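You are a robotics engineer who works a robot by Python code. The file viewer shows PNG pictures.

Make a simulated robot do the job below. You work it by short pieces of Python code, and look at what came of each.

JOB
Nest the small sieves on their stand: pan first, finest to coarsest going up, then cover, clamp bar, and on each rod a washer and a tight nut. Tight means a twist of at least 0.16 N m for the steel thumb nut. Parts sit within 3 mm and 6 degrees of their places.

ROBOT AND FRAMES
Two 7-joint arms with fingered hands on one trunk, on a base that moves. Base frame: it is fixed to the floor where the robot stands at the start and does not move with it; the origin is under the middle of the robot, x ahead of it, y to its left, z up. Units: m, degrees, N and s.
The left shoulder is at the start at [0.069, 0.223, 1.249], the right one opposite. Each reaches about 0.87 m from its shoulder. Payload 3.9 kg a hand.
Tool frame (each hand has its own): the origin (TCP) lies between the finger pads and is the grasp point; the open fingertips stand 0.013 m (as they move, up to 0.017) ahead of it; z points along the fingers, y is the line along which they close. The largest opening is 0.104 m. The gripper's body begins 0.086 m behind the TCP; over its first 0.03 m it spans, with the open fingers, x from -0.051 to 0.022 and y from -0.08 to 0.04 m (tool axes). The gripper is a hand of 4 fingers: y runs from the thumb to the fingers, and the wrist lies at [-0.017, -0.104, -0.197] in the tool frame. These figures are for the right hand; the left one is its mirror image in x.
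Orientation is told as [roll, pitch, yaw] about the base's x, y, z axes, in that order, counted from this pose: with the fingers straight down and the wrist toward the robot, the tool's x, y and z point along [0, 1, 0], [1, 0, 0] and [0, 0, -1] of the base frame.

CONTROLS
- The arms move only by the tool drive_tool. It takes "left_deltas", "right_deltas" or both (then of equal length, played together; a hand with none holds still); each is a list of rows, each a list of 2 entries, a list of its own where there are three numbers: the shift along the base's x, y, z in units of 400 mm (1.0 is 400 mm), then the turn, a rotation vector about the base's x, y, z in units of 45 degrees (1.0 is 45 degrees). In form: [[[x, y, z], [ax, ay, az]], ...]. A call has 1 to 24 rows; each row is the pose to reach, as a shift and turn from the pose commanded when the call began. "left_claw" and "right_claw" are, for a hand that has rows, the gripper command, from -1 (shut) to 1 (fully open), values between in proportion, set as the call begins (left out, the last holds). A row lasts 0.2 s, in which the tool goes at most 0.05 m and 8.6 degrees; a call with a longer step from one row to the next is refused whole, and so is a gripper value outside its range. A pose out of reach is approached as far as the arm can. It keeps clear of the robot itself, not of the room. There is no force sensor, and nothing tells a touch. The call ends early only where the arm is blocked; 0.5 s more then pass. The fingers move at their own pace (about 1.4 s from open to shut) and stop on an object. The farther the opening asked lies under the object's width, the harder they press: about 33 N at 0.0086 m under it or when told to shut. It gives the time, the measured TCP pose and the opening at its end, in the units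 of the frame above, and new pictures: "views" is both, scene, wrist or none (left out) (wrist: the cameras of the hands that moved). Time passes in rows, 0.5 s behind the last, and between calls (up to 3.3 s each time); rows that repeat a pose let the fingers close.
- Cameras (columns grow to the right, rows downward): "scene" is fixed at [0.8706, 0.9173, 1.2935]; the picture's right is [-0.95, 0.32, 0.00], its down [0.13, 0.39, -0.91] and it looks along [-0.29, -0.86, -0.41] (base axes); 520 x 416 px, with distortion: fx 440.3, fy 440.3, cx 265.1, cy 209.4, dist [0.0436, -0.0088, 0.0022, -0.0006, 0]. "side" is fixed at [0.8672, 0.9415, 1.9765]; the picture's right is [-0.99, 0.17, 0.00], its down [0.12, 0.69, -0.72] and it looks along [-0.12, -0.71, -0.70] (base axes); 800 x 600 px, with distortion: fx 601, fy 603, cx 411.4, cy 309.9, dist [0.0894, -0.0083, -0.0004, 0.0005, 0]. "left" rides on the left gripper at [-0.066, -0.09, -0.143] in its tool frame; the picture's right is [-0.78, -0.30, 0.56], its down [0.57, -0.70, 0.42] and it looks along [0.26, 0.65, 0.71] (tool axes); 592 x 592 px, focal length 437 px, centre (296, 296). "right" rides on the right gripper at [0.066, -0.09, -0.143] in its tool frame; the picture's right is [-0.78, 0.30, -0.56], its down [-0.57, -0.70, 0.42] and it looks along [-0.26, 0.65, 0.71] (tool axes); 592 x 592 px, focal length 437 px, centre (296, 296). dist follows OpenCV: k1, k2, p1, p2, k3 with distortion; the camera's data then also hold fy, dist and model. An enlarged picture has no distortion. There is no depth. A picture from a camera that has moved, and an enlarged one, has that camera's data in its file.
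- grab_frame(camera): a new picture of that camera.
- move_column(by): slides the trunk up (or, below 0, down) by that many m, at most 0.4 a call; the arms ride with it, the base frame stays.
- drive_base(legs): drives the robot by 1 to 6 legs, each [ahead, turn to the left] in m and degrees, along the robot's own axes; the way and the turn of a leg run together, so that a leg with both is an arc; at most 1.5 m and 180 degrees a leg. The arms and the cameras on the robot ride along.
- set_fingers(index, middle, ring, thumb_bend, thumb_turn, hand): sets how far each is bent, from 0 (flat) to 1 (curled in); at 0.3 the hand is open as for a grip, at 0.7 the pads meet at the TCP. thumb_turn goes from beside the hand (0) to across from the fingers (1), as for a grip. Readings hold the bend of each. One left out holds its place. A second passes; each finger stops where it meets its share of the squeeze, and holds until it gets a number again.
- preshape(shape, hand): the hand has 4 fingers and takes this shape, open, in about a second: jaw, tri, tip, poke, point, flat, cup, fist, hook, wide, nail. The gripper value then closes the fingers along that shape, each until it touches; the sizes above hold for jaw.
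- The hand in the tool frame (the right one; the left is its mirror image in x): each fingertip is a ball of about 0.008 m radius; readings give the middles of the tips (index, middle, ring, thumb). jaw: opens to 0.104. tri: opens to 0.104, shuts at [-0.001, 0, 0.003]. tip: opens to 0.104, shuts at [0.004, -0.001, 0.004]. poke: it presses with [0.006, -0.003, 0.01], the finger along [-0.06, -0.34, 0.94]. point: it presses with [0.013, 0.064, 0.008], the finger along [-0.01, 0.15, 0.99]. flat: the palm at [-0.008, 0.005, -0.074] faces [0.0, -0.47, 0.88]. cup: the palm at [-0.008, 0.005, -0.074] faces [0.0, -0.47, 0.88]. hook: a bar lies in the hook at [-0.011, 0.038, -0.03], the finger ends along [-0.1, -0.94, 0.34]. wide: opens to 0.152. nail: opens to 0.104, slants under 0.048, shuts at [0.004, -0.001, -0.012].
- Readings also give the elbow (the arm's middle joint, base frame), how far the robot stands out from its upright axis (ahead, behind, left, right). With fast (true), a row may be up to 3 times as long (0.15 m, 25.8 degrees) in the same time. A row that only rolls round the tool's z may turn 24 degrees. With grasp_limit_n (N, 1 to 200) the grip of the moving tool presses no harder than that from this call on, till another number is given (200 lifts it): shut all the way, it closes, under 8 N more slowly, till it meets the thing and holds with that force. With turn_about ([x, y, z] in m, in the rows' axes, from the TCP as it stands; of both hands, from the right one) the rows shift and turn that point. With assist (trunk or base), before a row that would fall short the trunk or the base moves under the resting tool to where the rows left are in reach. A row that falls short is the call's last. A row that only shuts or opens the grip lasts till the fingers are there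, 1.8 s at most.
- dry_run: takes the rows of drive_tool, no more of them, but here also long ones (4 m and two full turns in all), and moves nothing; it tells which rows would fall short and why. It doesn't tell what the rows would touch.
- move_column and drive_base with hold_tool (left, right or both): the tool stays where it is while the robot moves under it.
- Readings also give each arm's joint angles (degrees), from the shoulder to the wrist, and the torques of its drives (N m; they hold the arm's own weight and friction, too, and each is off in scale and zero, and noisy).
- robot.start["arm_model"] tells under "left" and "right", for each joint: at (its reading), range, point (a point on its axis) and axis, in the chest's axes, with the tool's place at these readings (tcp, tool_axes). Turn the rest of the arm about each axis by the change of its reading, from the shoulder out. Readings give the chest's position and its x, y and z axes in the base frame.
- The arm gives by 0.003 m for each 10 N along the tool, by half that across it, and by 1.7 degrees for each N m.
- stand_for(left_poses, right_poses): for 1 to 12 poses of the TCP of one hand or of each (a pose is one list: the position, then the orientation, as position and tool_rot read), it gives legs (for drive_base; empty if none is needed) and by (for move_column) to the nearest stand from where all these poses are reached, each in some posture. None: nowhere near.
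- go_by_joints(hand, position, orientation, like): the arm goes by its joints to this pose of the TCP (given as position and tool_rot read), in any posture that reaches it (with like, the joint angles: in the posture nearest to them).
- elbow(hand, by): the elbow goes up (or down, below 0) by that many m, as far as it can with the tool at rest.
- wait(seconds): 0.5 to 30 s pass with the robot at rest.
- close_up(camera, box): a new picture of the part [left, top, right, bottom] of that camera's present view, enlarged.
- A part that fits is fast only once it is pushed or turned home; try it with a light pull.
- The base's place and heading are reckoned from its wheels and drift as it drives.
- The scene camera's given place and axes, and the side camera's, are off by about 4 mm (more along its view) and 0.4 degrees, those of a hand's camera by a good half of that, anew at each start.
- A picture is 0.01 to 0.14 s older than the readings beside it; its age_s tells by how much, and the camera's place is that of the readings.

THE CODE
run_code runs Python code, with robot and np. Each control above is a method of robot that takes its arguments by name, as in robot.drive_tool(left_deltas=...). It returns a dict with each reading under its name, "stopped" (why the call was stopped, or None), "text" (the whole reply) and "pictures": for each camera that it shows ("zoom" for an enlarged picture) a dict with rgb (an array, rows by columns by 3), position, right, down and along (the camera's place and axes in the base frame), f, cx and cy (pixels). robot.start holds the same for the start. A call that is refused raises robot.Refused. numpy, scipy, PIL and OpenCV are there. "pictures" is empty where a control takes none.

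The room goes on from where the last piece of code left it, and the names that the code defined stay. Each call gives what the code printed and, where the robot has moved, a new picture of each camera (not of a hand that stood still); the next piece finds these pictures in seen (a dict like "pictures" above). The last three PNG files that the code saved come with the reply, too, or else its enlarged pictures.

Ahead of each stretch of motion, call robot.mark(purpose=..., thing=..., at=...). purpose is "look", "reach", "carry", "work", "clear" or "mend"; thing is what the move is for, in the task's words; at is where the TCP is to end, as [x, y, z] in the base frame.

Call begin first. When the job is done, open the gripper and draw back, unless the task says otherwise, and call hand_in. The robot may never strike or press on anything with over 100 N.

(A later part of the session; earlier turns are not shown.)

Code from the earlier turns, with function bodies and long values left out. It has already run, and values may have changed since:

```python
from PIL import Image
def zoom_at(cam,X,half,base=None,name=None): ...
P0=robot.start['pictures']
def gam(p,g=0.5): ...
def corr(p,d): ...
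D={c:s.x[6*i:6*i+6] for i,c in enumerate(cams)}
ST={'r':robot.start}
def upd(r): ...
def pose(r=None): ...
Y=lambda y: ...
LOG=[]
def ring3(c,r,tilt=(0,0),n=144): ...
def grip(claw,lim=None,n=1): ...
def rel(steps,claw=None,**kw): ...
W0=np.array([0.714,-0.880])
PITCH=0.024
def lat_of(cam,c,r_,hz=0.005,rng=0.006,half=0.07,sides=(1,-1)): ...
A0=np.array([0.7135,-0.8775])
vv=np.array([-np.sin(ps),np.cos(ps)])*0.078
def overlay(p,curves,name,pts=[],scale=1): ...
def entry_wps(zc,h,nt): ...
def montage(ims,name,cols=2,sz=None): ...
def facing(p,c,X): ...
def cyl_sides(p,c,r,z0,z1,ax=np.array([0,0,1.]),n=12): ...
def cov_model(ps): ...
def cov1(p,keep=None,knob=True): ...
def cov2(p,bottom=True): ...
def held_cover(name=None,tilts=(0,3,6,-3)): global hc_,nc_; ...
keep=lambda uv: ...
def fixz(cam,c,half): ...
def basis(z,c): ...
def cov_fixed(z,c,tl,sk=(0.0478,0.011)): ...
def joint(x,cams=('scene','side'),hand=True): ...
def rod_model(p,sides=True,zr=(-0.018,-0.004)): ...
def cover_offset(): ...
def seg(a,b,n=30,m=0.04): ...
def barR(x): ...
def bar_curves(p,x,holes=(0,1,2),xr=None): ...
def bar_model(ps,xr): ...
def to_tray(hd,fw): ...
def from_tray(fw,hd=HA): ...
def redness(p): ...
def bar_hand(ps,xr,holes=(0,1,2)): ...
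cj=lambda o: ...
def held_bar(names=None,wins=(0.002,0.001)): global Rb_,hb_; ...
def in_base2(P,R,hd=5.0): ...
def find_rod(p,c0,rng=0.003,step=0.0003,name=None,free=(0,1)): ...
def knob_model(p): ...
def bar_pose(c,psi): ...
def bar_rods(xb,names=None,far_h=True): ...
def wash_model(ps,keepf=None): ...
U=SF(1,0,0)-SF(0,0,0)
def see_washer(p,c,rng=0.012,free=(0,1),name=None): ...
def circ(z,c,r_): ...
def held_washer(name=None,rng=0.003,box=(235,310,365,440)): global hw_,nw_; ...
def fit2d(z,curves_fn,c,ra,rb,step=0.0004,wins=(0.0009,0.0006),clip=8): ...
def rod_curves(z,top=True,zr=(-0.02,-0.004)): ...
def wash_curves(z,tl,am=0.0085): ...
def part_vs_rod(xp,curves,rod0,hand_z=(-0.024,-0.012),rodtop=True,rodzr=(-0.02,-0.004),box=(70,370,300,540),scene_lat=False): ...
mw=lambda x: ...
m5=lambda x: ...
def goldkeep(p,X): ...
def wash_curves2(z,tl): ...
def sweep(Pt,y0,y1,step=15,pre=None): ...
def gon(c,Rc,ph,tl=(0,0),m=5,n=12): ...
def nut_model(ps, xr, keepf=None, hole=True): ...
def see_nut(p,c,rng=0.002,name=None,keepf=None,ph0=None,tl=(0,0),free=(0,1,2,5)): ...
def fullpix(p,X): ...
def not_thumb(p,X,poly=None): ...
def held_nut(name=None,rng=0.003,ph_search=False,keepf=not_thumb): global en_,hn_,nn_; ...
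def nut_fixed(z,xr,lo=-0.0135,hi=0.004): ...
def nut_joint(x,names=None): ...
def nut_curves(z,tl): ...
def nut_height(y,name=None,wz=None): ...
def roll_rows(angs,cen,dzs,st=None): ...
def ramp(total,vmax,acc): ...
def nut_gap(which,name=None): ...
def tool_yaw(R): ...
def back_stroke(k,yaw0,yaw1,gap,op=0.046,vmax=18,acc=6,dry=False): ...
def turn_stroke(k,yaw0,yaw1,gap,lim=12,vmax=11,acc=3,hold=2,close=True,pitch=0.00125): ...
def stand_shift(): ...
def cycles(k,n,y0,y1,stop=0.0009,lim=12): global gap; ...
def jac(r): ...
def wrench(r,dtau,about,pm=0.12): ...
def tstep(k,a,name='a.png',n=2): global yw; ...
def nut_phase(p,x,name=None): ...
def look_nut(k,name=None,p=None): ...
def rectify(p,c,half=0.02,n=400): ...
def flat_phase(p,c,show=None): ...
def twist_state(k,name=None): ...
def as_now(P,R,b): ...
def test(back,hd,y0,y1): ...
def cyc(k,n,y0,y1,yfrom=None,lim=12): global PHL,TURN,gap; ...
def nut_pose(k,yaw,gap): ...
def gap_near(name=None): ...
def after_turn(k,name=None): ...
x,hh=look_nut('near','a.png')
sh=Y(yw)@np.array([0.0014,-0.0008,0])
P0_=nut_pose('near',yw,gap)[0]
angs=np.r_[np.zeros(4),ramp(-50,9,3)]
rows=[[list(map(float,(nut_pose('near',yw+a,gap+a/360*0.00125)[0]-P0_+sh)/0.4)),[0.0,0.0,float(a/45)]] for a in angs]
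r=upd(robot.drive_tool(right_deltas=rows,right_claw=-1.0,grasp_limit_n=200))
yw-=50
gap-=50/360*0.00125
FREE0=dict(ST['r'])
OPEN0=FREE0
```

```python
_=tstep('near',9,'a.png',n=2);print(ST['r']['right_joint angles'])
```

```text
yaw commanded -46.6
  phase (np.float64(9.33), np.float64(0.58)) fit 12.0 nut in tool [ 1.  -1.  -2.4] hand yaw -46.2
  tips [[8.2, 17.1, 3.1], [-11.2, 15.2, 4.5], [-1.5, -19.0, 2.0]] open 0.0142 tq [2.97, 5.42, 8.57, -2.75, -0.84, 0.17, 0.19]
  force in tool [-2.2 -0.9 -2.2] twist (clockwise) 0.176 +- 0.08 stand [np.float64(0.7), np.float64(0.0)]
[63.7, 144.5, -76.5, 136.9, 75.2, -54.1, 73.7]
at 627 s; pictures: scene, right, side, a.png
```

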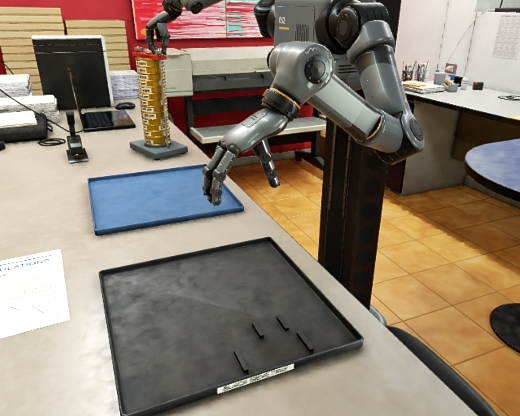

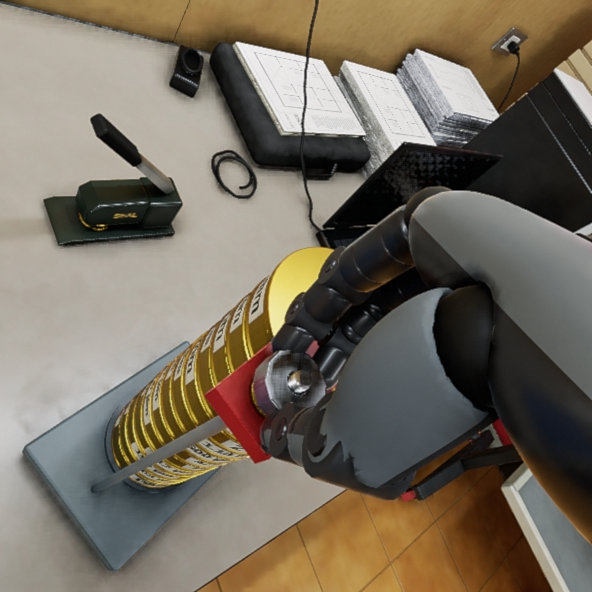

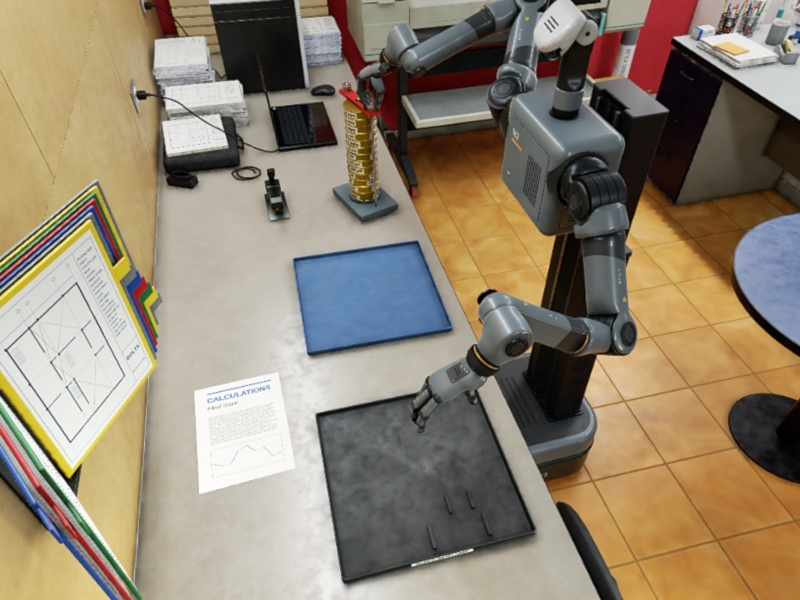

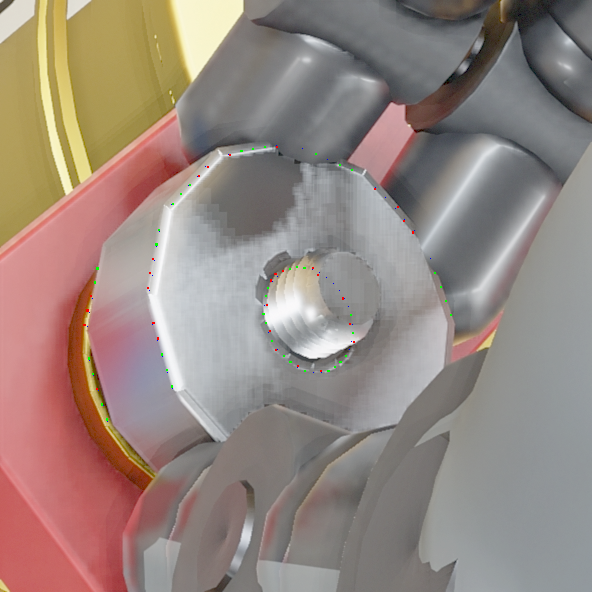

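```python
FREE1=dict(ST['r'])
_=tstep('near',9,'a.png',n=2);print(ST['r']['right_joint angles'])
```

```text
yaw commanded -55.6
  phase (np.float64(7.15), np.float64(0.74)) fit 7.0 nut in tool [-0.2 -0.4 -1.4] hand yaw -54.7
  tips [[7.8, 15.6, 4.4], [-11.2, 15.2, 4.5], [-4.0, -19.1, 1.7]] open 0.0141 tq [3.1, 6.13, 8.34, -3.39, -0.98, 0.05, 0.3]
  force in tool [-2.6  0.9 -2.2] twist (clockwise) 0.290 +- 0.08 stand [np.float64(0.7), np.float64(0.0)]
[62.3, 142.4, -74.3, 137.0, 73.6, -60.2, 83.6]
at 628 s; pictures: scene, right, side, a.png
```

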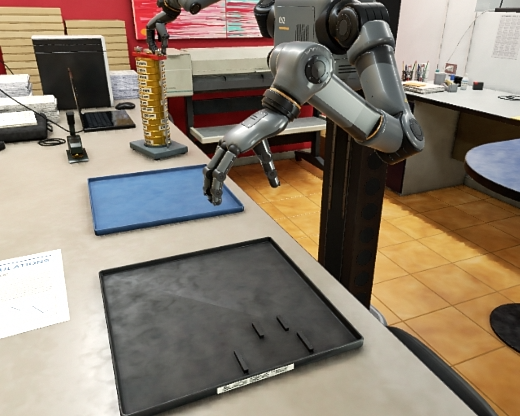

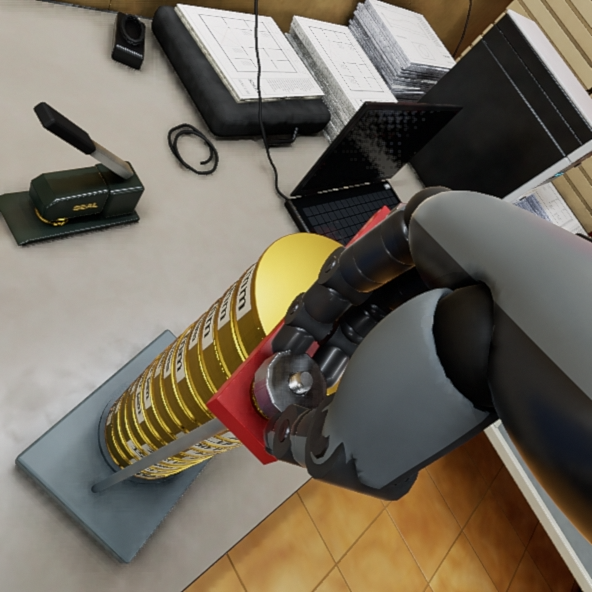

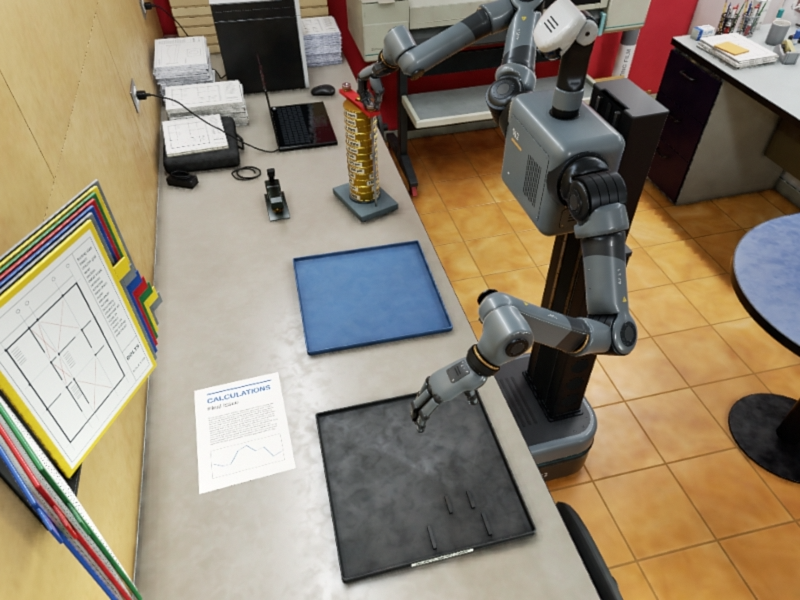

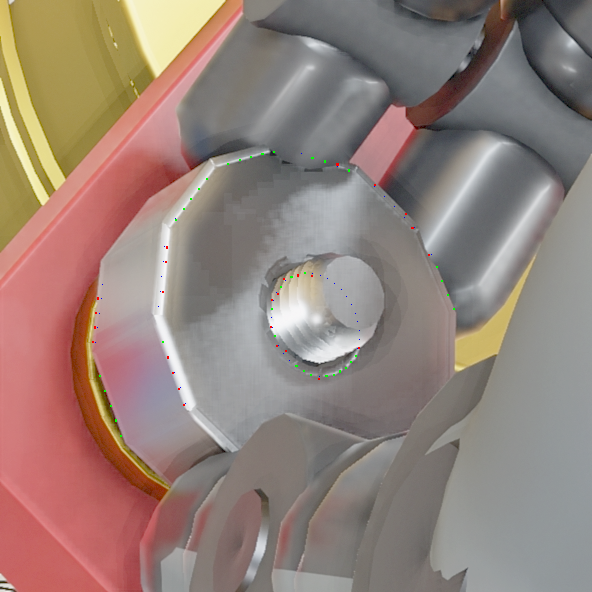

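```python
_=tstep('near',6,'a.png',n=2);print(ST['r']['right_joint angles'])
```

```text
yaw commanded -61.6
  phase (np.float64(7.12), np.float64(0.55)) fit 7.1 nut in tool [ 2.9  0.6 -1.2] hand yaw -60.9
  tips [[8.3, 17.6, 3.8], [-11.0, 12.2, 3.1], [-2.5, -18.3, 1.8]] open 0.0144 tq [4.64, 5.89, 9.53, -2.82, -1.06, 0.75, 0.53]
  force in tool [ 0.6 -0.1 -4.1] twist (clockwise) 0.394 +- 0.08 stand [np.float64(0.7), np.float64(0.0)]
[61.4, 140.7, -72.7, 136.8, 73.3, -65.1, 90.0]
at 629 s; pictures: scene, right, side, a.png
```

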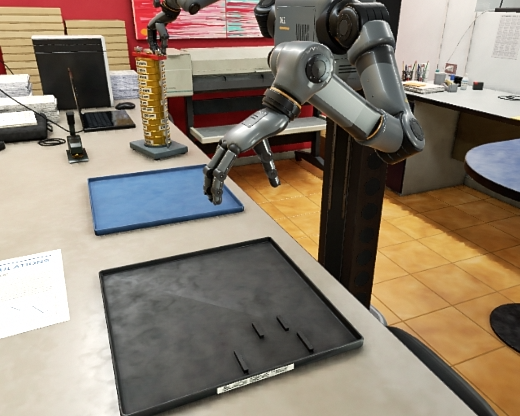

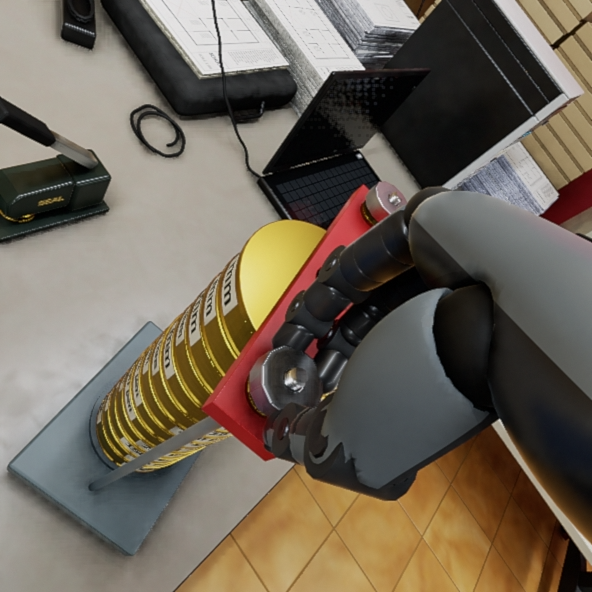

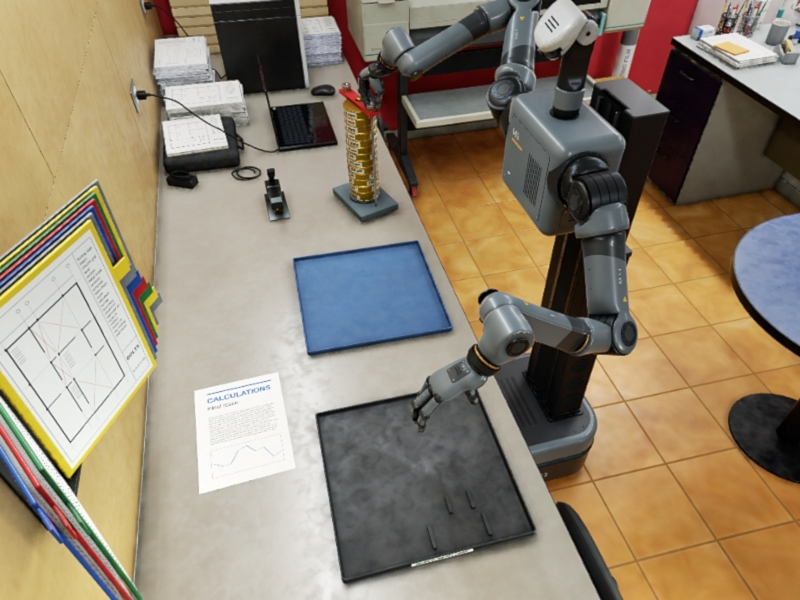

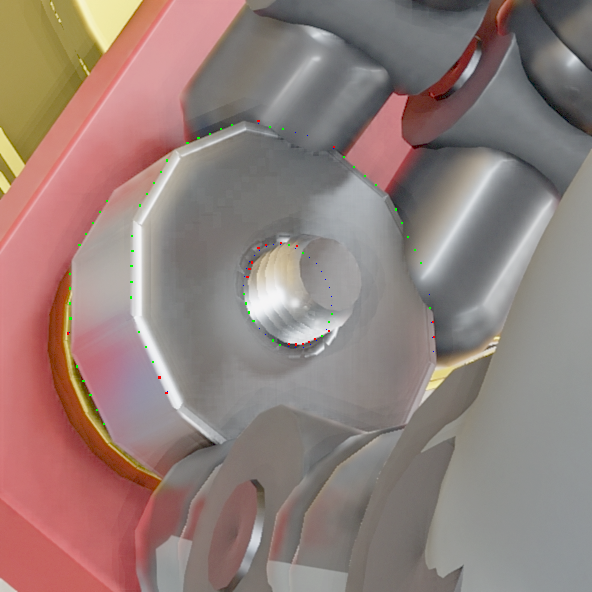

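```python
CLOSED=dict(ST['r']);P_,R_=pose();ab=P_+R_@np.array([0.0029,0.0006,0.004])
robot.mark(purpose='clear',thing='second nut',at=[0.68,-0.735,1.21])
r=grip(cj(0.046));OPEN1=dict(ST['r'])
print(CLOSED['right_joint torques'],OPEN1['right_joint torques'],CLOSED['right_joint angles'],OPEN1['right_joint angles'])
w,cv,res=wrench(CLOSED,np.array(CLOSED['right_joint torques'])-OPEN1['right_joint torques'],ab);print('force',(R_.T@w[:3]).round(1),'moment',w[3:].round(3),'twist cw %.3f +- %.3f'%(-w[5],cv[5]),res.round(1))
x,hh=look_nut('near','a.png');print(flat_phase(LOG[-1],x[:3]),stand_shift());gap_near('b.png')
```

```text
[4.64, 5.89, 9.53, -2.82, -1.06, 0.75, 0.53] [3.12, 6.97, 7.95, -3.66, -1.33, 0.01, -0.04] [61.4, 140.7, -72.7, 136.8, 73.3, -65.1, 90.0] [61.4, 140.4, -72.4, 136.6, 73.6, -65.7, 90.6]
force [ 4.4 -2.8 -2. ] moment [ 0.008 -0.001 -0.533] twist cw 0.533 +- 0.084 [-0.1 -0.  -0.   0.1 -0.1 -0.   0.   0.1 -0. ]
nut in tool (mm) [ 0.6  0.9 -0.7] phase world 8.0 [(54, np.float64(8.0)), (53, np.float64(8.2)), (51, np.float64(8.3)), (49, np.float64(6.9))] hand yaw -61.5 tilt 0.12
(np.float64(7.0), np.float64(0.64)) [np.float64(0.7), np.float64(0.0)]
gap hub-washer 0.70 mm [0.0053 0.002 ] [0.0053 0.0031] 58 75
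at 631 s; pictures: scene, right, side, a.png, b.png
```

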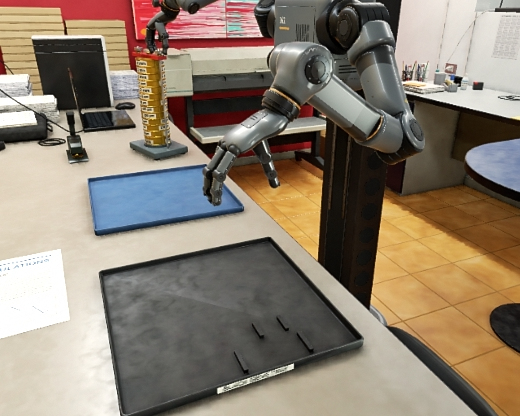

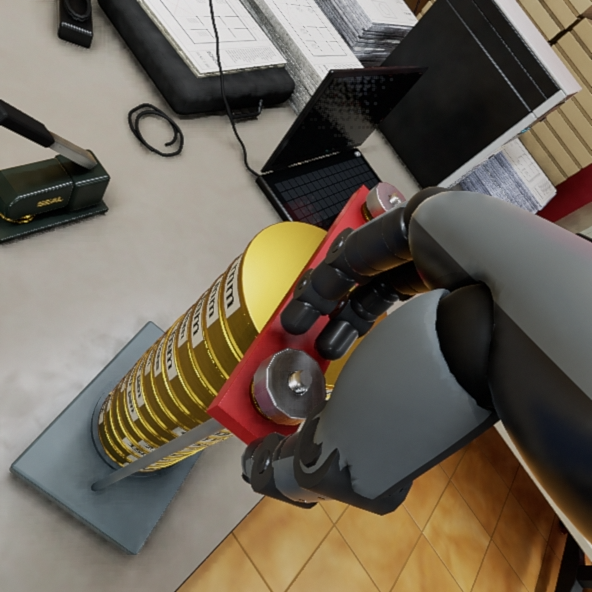

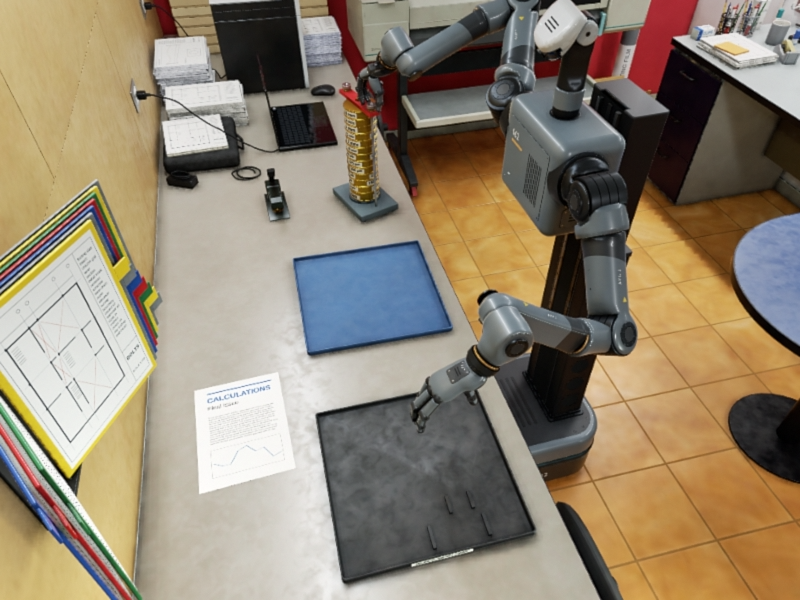

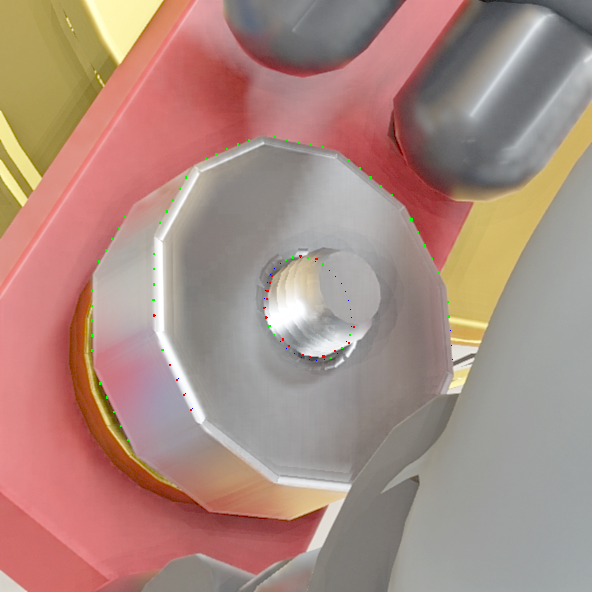

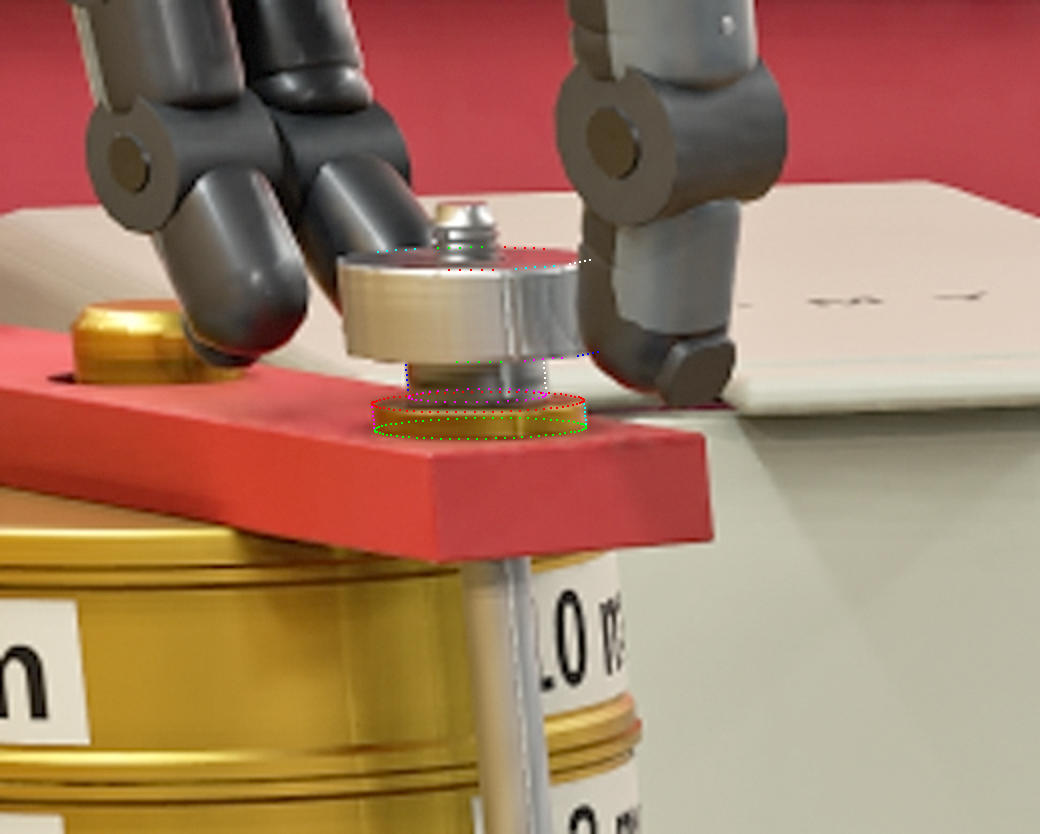

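```python
steps=[[0,0,0.008],[0,0,0.024],[0,0,0.045],[-0.004,0.004,0.066],[-0.016,0.016,0.083],[-0.035,0.035,0.093],[-0.057,0.057,0.098],[-0.077,0.077,0.1],[-0.092,0.092,0.1],[-0.1,0.1,0.1]]
rows=[[list(map(float,np.array(s)/0.4)),[0.0,0.0,0.0]] for s in steps]
t=robot.dry_run(right_deltas=rows)['text'];print(t[:600])
if t.startswith('every row'):
    robot.mark(purpose='clear',thing='second nut',at=[0.563,-0.714,1.244])
    r=rel(steps,claw=1.0);print(r.get('stopped'),r['right_position'],r['right_opening'],r['right_joint angles'])
    zoom_at('scene',np.r_[W0,1.135],0.10,corr(P0['scene'],D['scene']),'a.png')
    zoom_at('scene',np.r_[W0,0.96],0.24,corr(P0['scene'],D['scene']),'b.png')
    zoom_at('side',np.r_[W0,1.12],0.11,corr(P0['side'],D['side']),'c.png')
    print(stand_shift())
```

```text
right hand would fall short: row 7, 8, 9, 10 (row 7: joint 2, 4 at its end (1 is at the shoulder); short by 0.005 m and 0.0 degrees; another posture of the arm reaches the last pose; with assist the robot looks for a place from which the rows are in reach)
right fingertips at the last pose, as now bent (base frame): [[0.585, -0.736, 1.24], [0.566, -0.746, 1.24], [0.531, -0.721, 1.299], [0.546, -0.685, 1.241]]
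at 631 s; pictures: scene, side
```

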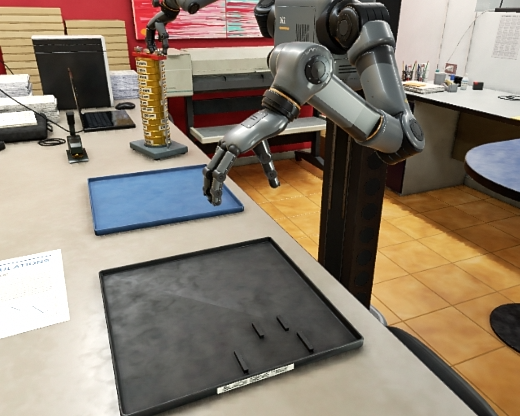

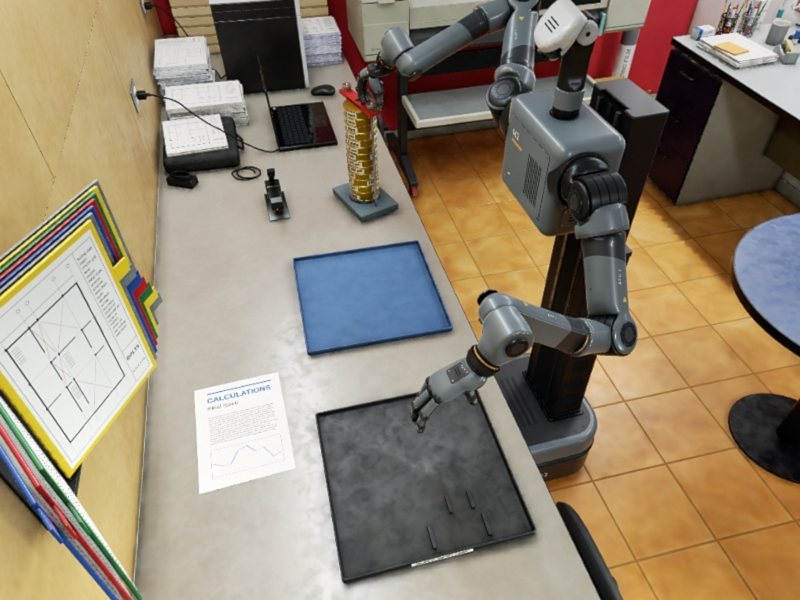

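```python
base=np.array([[0,0.008],[0,0.024],[0,0.045],[0.04,0.066],[0.16,0.083],[0.35,0.093],[0.57,0.098],[0.77,0.1],[0.92,0.1],[1,0.1]])
ok=None
for d in ([-0.03,0.15],[0.0,0.15],[0.03,0.15],[0.06,0.15],[0.08,0.13]):
    steps=[[a*d[0],a*d[1],z] for a,z in base];rows=[[list(map(float,np.array(s)/0.4)),[0.0,0.0,0.0]] for s in steps]
    t=robot.dry_run(right_deltas=rows)['text'];print(d,t.split('\n')[0][:150])
    if t.startswith('every row') and ok is None:ok=steps
if ok is not None:
    robot.mark(purpose='clear',thing='second nut',at=list(map(float,(pose()[0]+ok[-1]).round(3))))
    r=rel(ok,claw=1.0);print(r.get('stopped'),r['right_position'],r['right_opening'],r['right_joint angles'])
    zoom_at('scene',np.r_[W0,1.135],0.10,corr(P0['scene'],D['scene']),'a.png')
    zoom_at('scene',np.r_[W0,0.96],0.24,corr(P0['scene'],D['scene']),'b.png')
    zoom_at('side',np.r_[W0,1.12],0.11,corr(P0['side'],D['side']),'c.png')
    print(stand_shift())
```

```text
[-0.03, 0.15] right hand would fall short: row 9, 10 (row 9: joint 2, 4 at its end (1 is at the shoulder); short by 0.021 m and 0.0 degrees; another posture of the 
[0.0, 0.15] every row is in reach
[0.03, 0.15] every row is in reach
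[0.06, 0.15] every row is in reach
[0.08, 0.13] every row is in reach
None [0.6627, -0.6632, 1.2443] 0.0965 [69.4, 127.3, -43.9, 143.2, 93.1, -98.0, 102.5]
[np.float64(0.7), np.float64(0.0)]
at 635 s; pictures: scene, right, side, a.png, b.png, c.png
```

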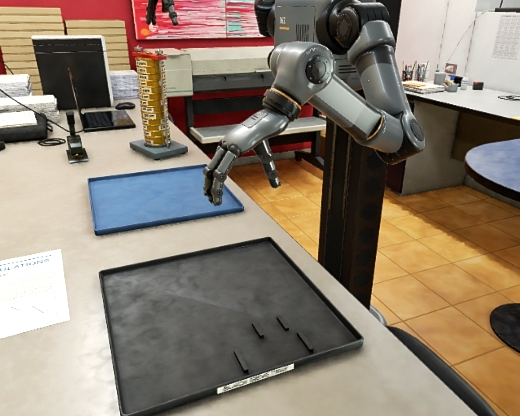

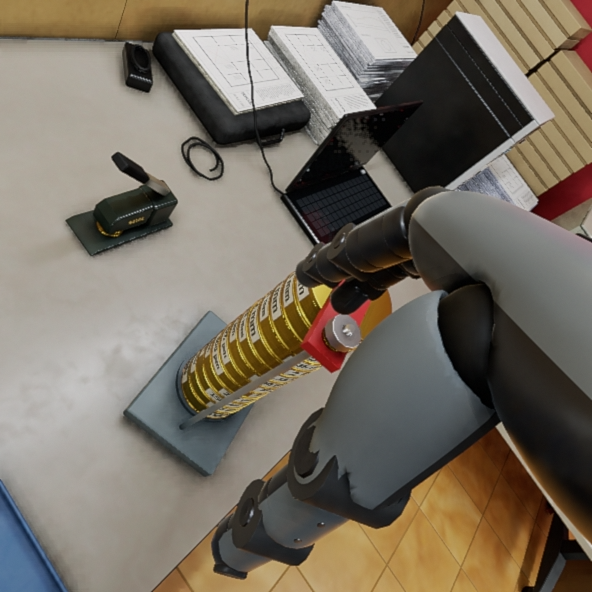

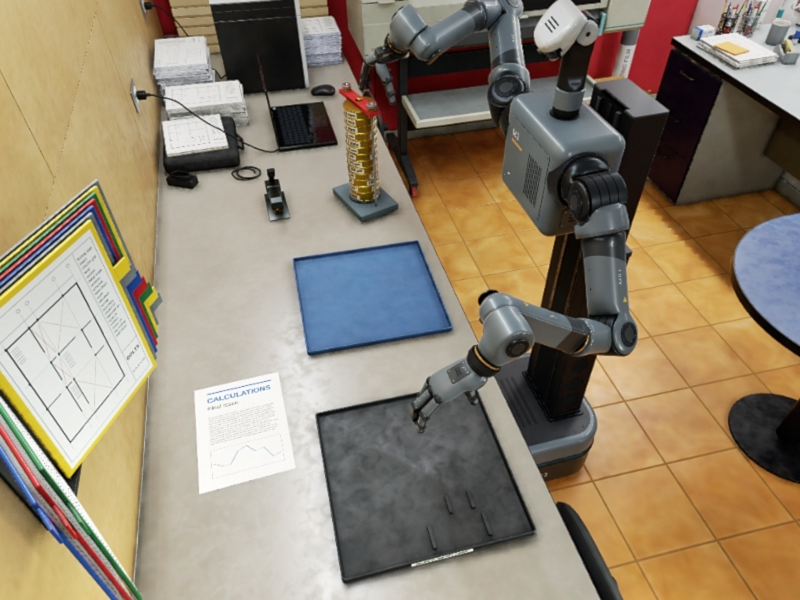

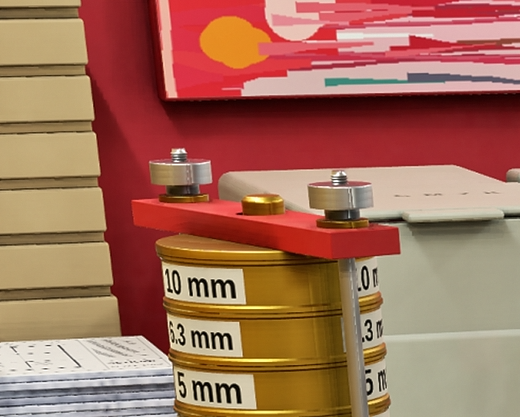

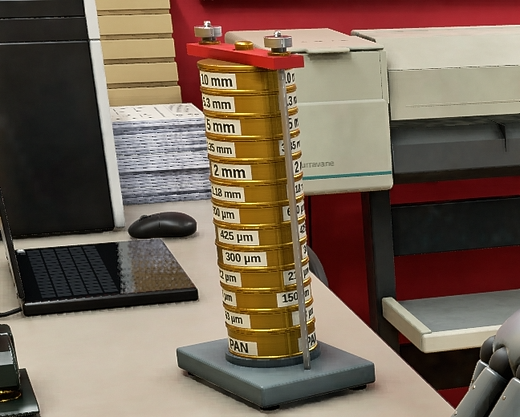

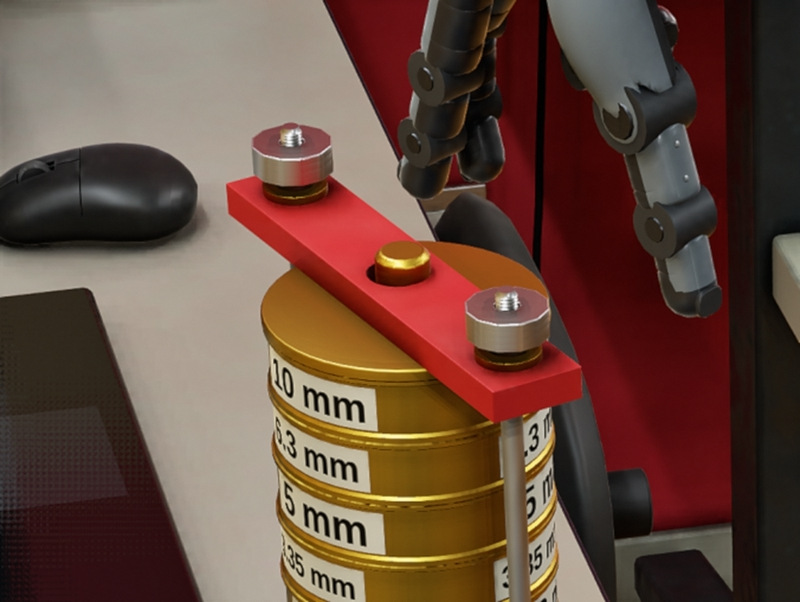

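```python
for cam in ('side','scene'):
    nr=[lat_of(cam,np.r_[A0+vv,z],0.004,0.01,half=0.04) for z in (0.81,1.04,1.07)]
    sl=(np.mean(nr[1:])-nr[0])/(1.055-0.81);ring=lat_of(cam,np.r_[A0,0.789],0.0568,0.003)
    lv=[lat_of(cam,np.r_[A0,0.8135+i*PITCH],0.0509)-(ring+sl*(0.8135+i*PITCH-0.789)) for i in range(13)]
    print(cam,'rod',np.round(nr,1),'ring',round(ring,1),'levels off the stand axis (mm)',np.round(lv,1))
zoom_at('scene',np.r_[W0,0.86],0.11,corr(P0['scene'],D['scene']),'a.png')
zoom_at('scene',np.r_[W0,1.02],0.11,corr(P0['scene'],D['scene']),'b.png')
print(ST['r'].get('left_opening'),ST['r'].get('right_opening'))
```

```text
side rod [0.7 0.1 0. ] ring 1.7 levels off the stand axis (mm) [-1.1 -0.6 -0.4  0.5  0.4 -0.1 -0.6 -0.7 -2.  -2.4 -2.2 -2.4 -3.1]
scene rod [ 0.   0.  -0.1] ring -0.7 levels off the stand axis (mm) [ 0.5  0.7  1.   1.1  2.   1.4  0.9  0.3 -2.6 -0.4 -0.5 -0.8 -0.9]
0.1037 0.0965
at 647 s; pictures: a.png, b.png
```

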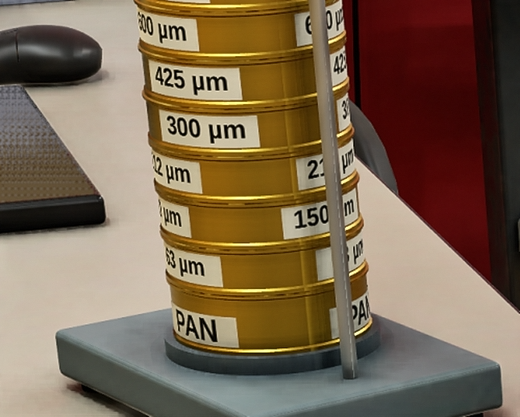

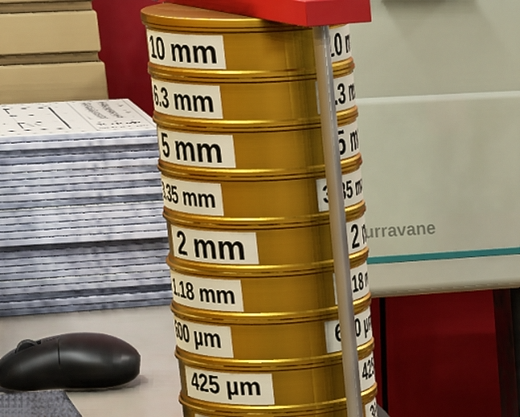

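```python
def pic(cam,c,half): 
    z=corr(zoom_at(cam,c,half,corr(P0[cam],D[cam])),D[cam]);z['rgb']=z['rgb'].copy();return z
feat={'near':np.r_[A0+vv,1.147],'far':np.r_[A0-vv,1.147],'knob':np.r_[A0,1.1372],'cover':np.r_[A0,1.1175]}
res={};ims=[]
for k,c in feat.items():
    A=[];b=[]
    for cam in('scene','side'):
        z=pic(cam,c-[0,0,0.005],0.066 if k=='cover' else 0.024);e1,e2,v=basis(z,c)
        def cf(c):
            if k in('near','far'):
                X=ring3(c,0.01485,n=60);fc=facing(z,c,X)
                return [(z,X,lambda uv,X,m=(fc>0)|(np.abs((X-c)@e1)>0.007):m,True),(z,X-[0,0,0.010],lambda uv,X,m=fc>0.1:m,True)]+[(z,X,None,False) for X in cyl_sides(z,c,0.01485,-0.009,-0.001,n=14)]
            if k=='knob':
                return [(z,ring3(c,0.0079,n=48),None,True)]+[(z,X,None,False) for X in cyl_sides(z,c,0.0098,-0.0075,-0.003,n=20)]
            X=ring3(c,0.0518);fc=facing(z,c,X);un=np.abs((X-c)@U)>0.024
            return [(z,X,lambda uv,X,m=un&((fc>0)|(cam=='side')):m,True)]+[(z,X,None,False) for X in cyl_sides(z,c,0.052,-0.004,-0.001,n=14)]
        s,cur,n=fit2d(z,cf,c,(-0.005,0.005),(-0.004,0.004),0.0003);print(k,cam,(s*1e3).round(2),n,e1.round(2),e2.round(2));A+=[e1,e2];b+=list(s)
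        overlay(gam(z,0.8),cur,'t.png');ims.append(Image.open('t.png').convert('RGB').resize((520,400)))
    A=np.array(A);b=np.array(b);d=np.linalg.lstsq(A,b,rcond=None)[0];res[k]=c+d;print('  ',k,(d*1e3).round(2),((A@d-b)*1e3).round(2))
mid=(res['near']+res['far'])/2;print('rod spacing',np.linalg.norm(res['near']-res['far']))
for k in('knob','cover'):print(k,'off the middle (mm)',((res[k]-mid)[:2]*1e3).round(2),np.linalg.norm((res[k]-mid)[:2])*1e3)
for j,n in enumerate('ab'):
    M=Image.new('RGB',(1040,800))
    for i in range(4):M.paste(ims[4*j+i],(520*(i%2),400*(i//2)))
    M.save(n+'.png')
```

```text
near scene [0.04 4.  ] 97 [ 0.99 -0.11  0.  ] [-0.01 -0.09  1.  ]
near side [-0.33  2.94] 96 [ 0.99 -0.1   0.  ] [-0.04 -0.42  0.9 ]
   near [0.07 1.99 4.19] [-0.19 -0.    0.19  0.  ]
far scene [0.25 4.27] 101 [ 1.   -0.07  0.  ] [-0.01 -0.08  1.  ]
far side [0.34 3.7 ] 96 [ 1.   -0.06  0.  ] [-0.03 -0.4   0.92]
   far [0.34 0.67 4.34] [ 0.04  0.   -0.04 -0.  ]
knob scene [-1.12  3.39] 82 [ 1.   -0.09  0.  ] [-0.01 -0.09  1.  ]
knob side [-1.08  2.43] 83 [ 1.   -0.08  0.  ] [-0.03 -0.42  0.91]
   knob [-0.93  2.05  3.57] [ 0.01  0.   -0.01 -0.  ]
cover scene [-2.94 -4.62] 49 [ 1.   -0.09  0.  ] [-0.01 -0.1   1.  ]
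cover side [-1.25  2.09] 118 [ 1.   -0.08  0.  ] [-0.04 -0.42  0.9 ]
   cover [ -3.68 -18.45  -6.49] [ 0.88  0.01 -0.88 -0.01]
rod spacing 0.1573170995456624
knob off the middle (mm) [-1.13  0.72] 1.3431378846950857
cover off the middle (mm) [ -3.89 -19.78] 20.15932587930491
at 662 s; pictures: t.png, a.png, b.png
```

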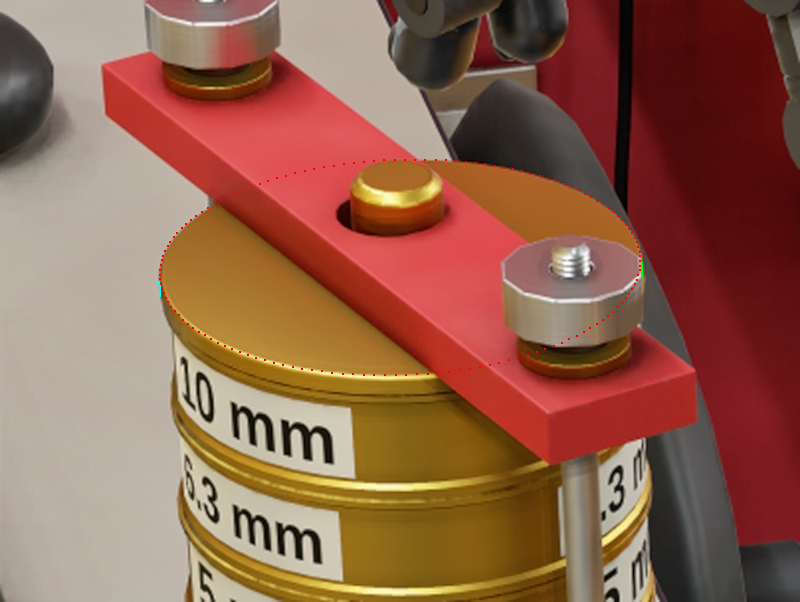

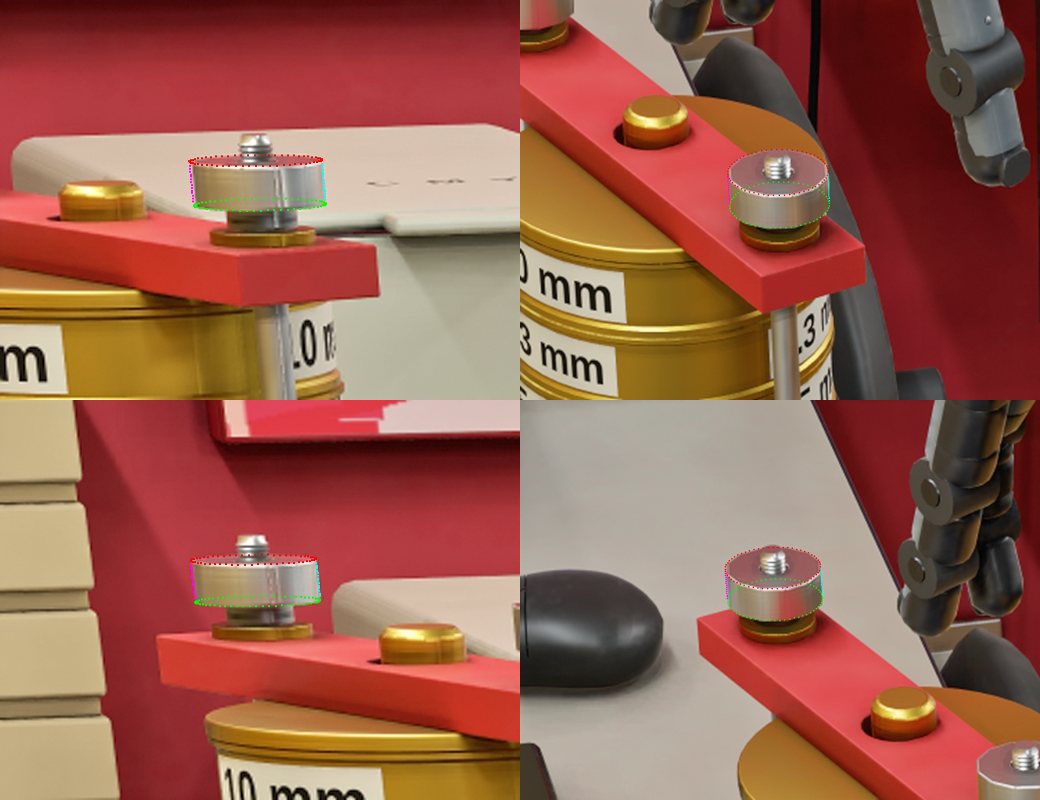

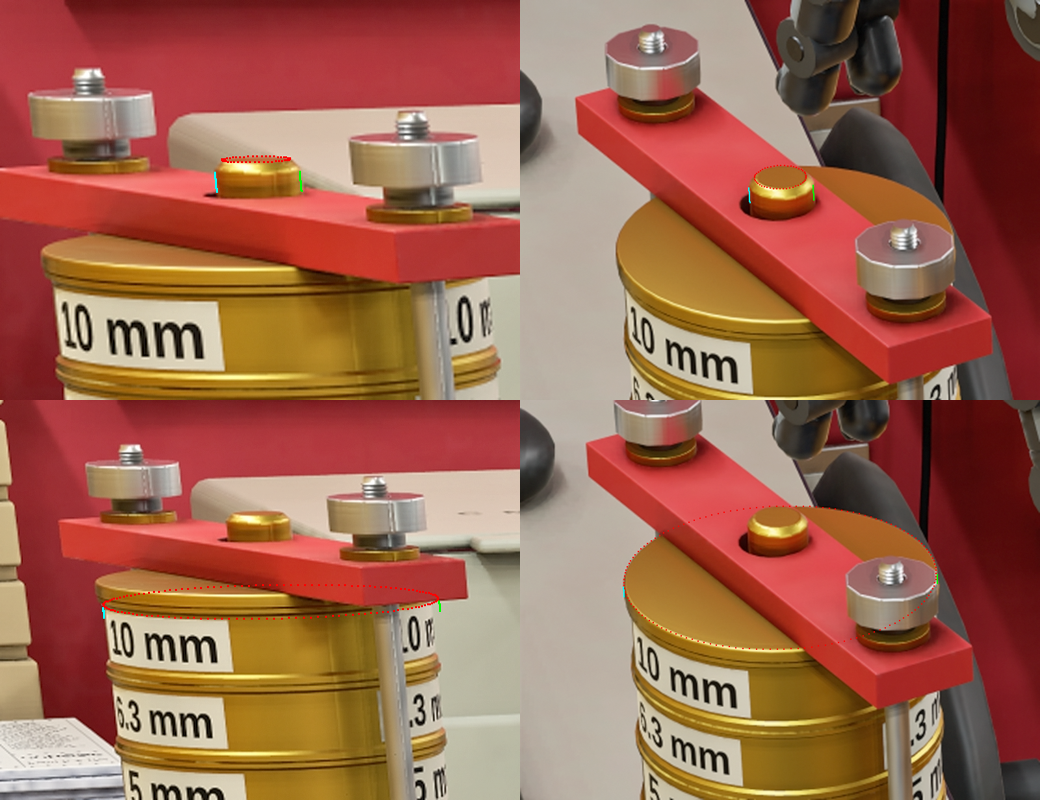

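Request:
hand_in()

```text
Handed in.
```

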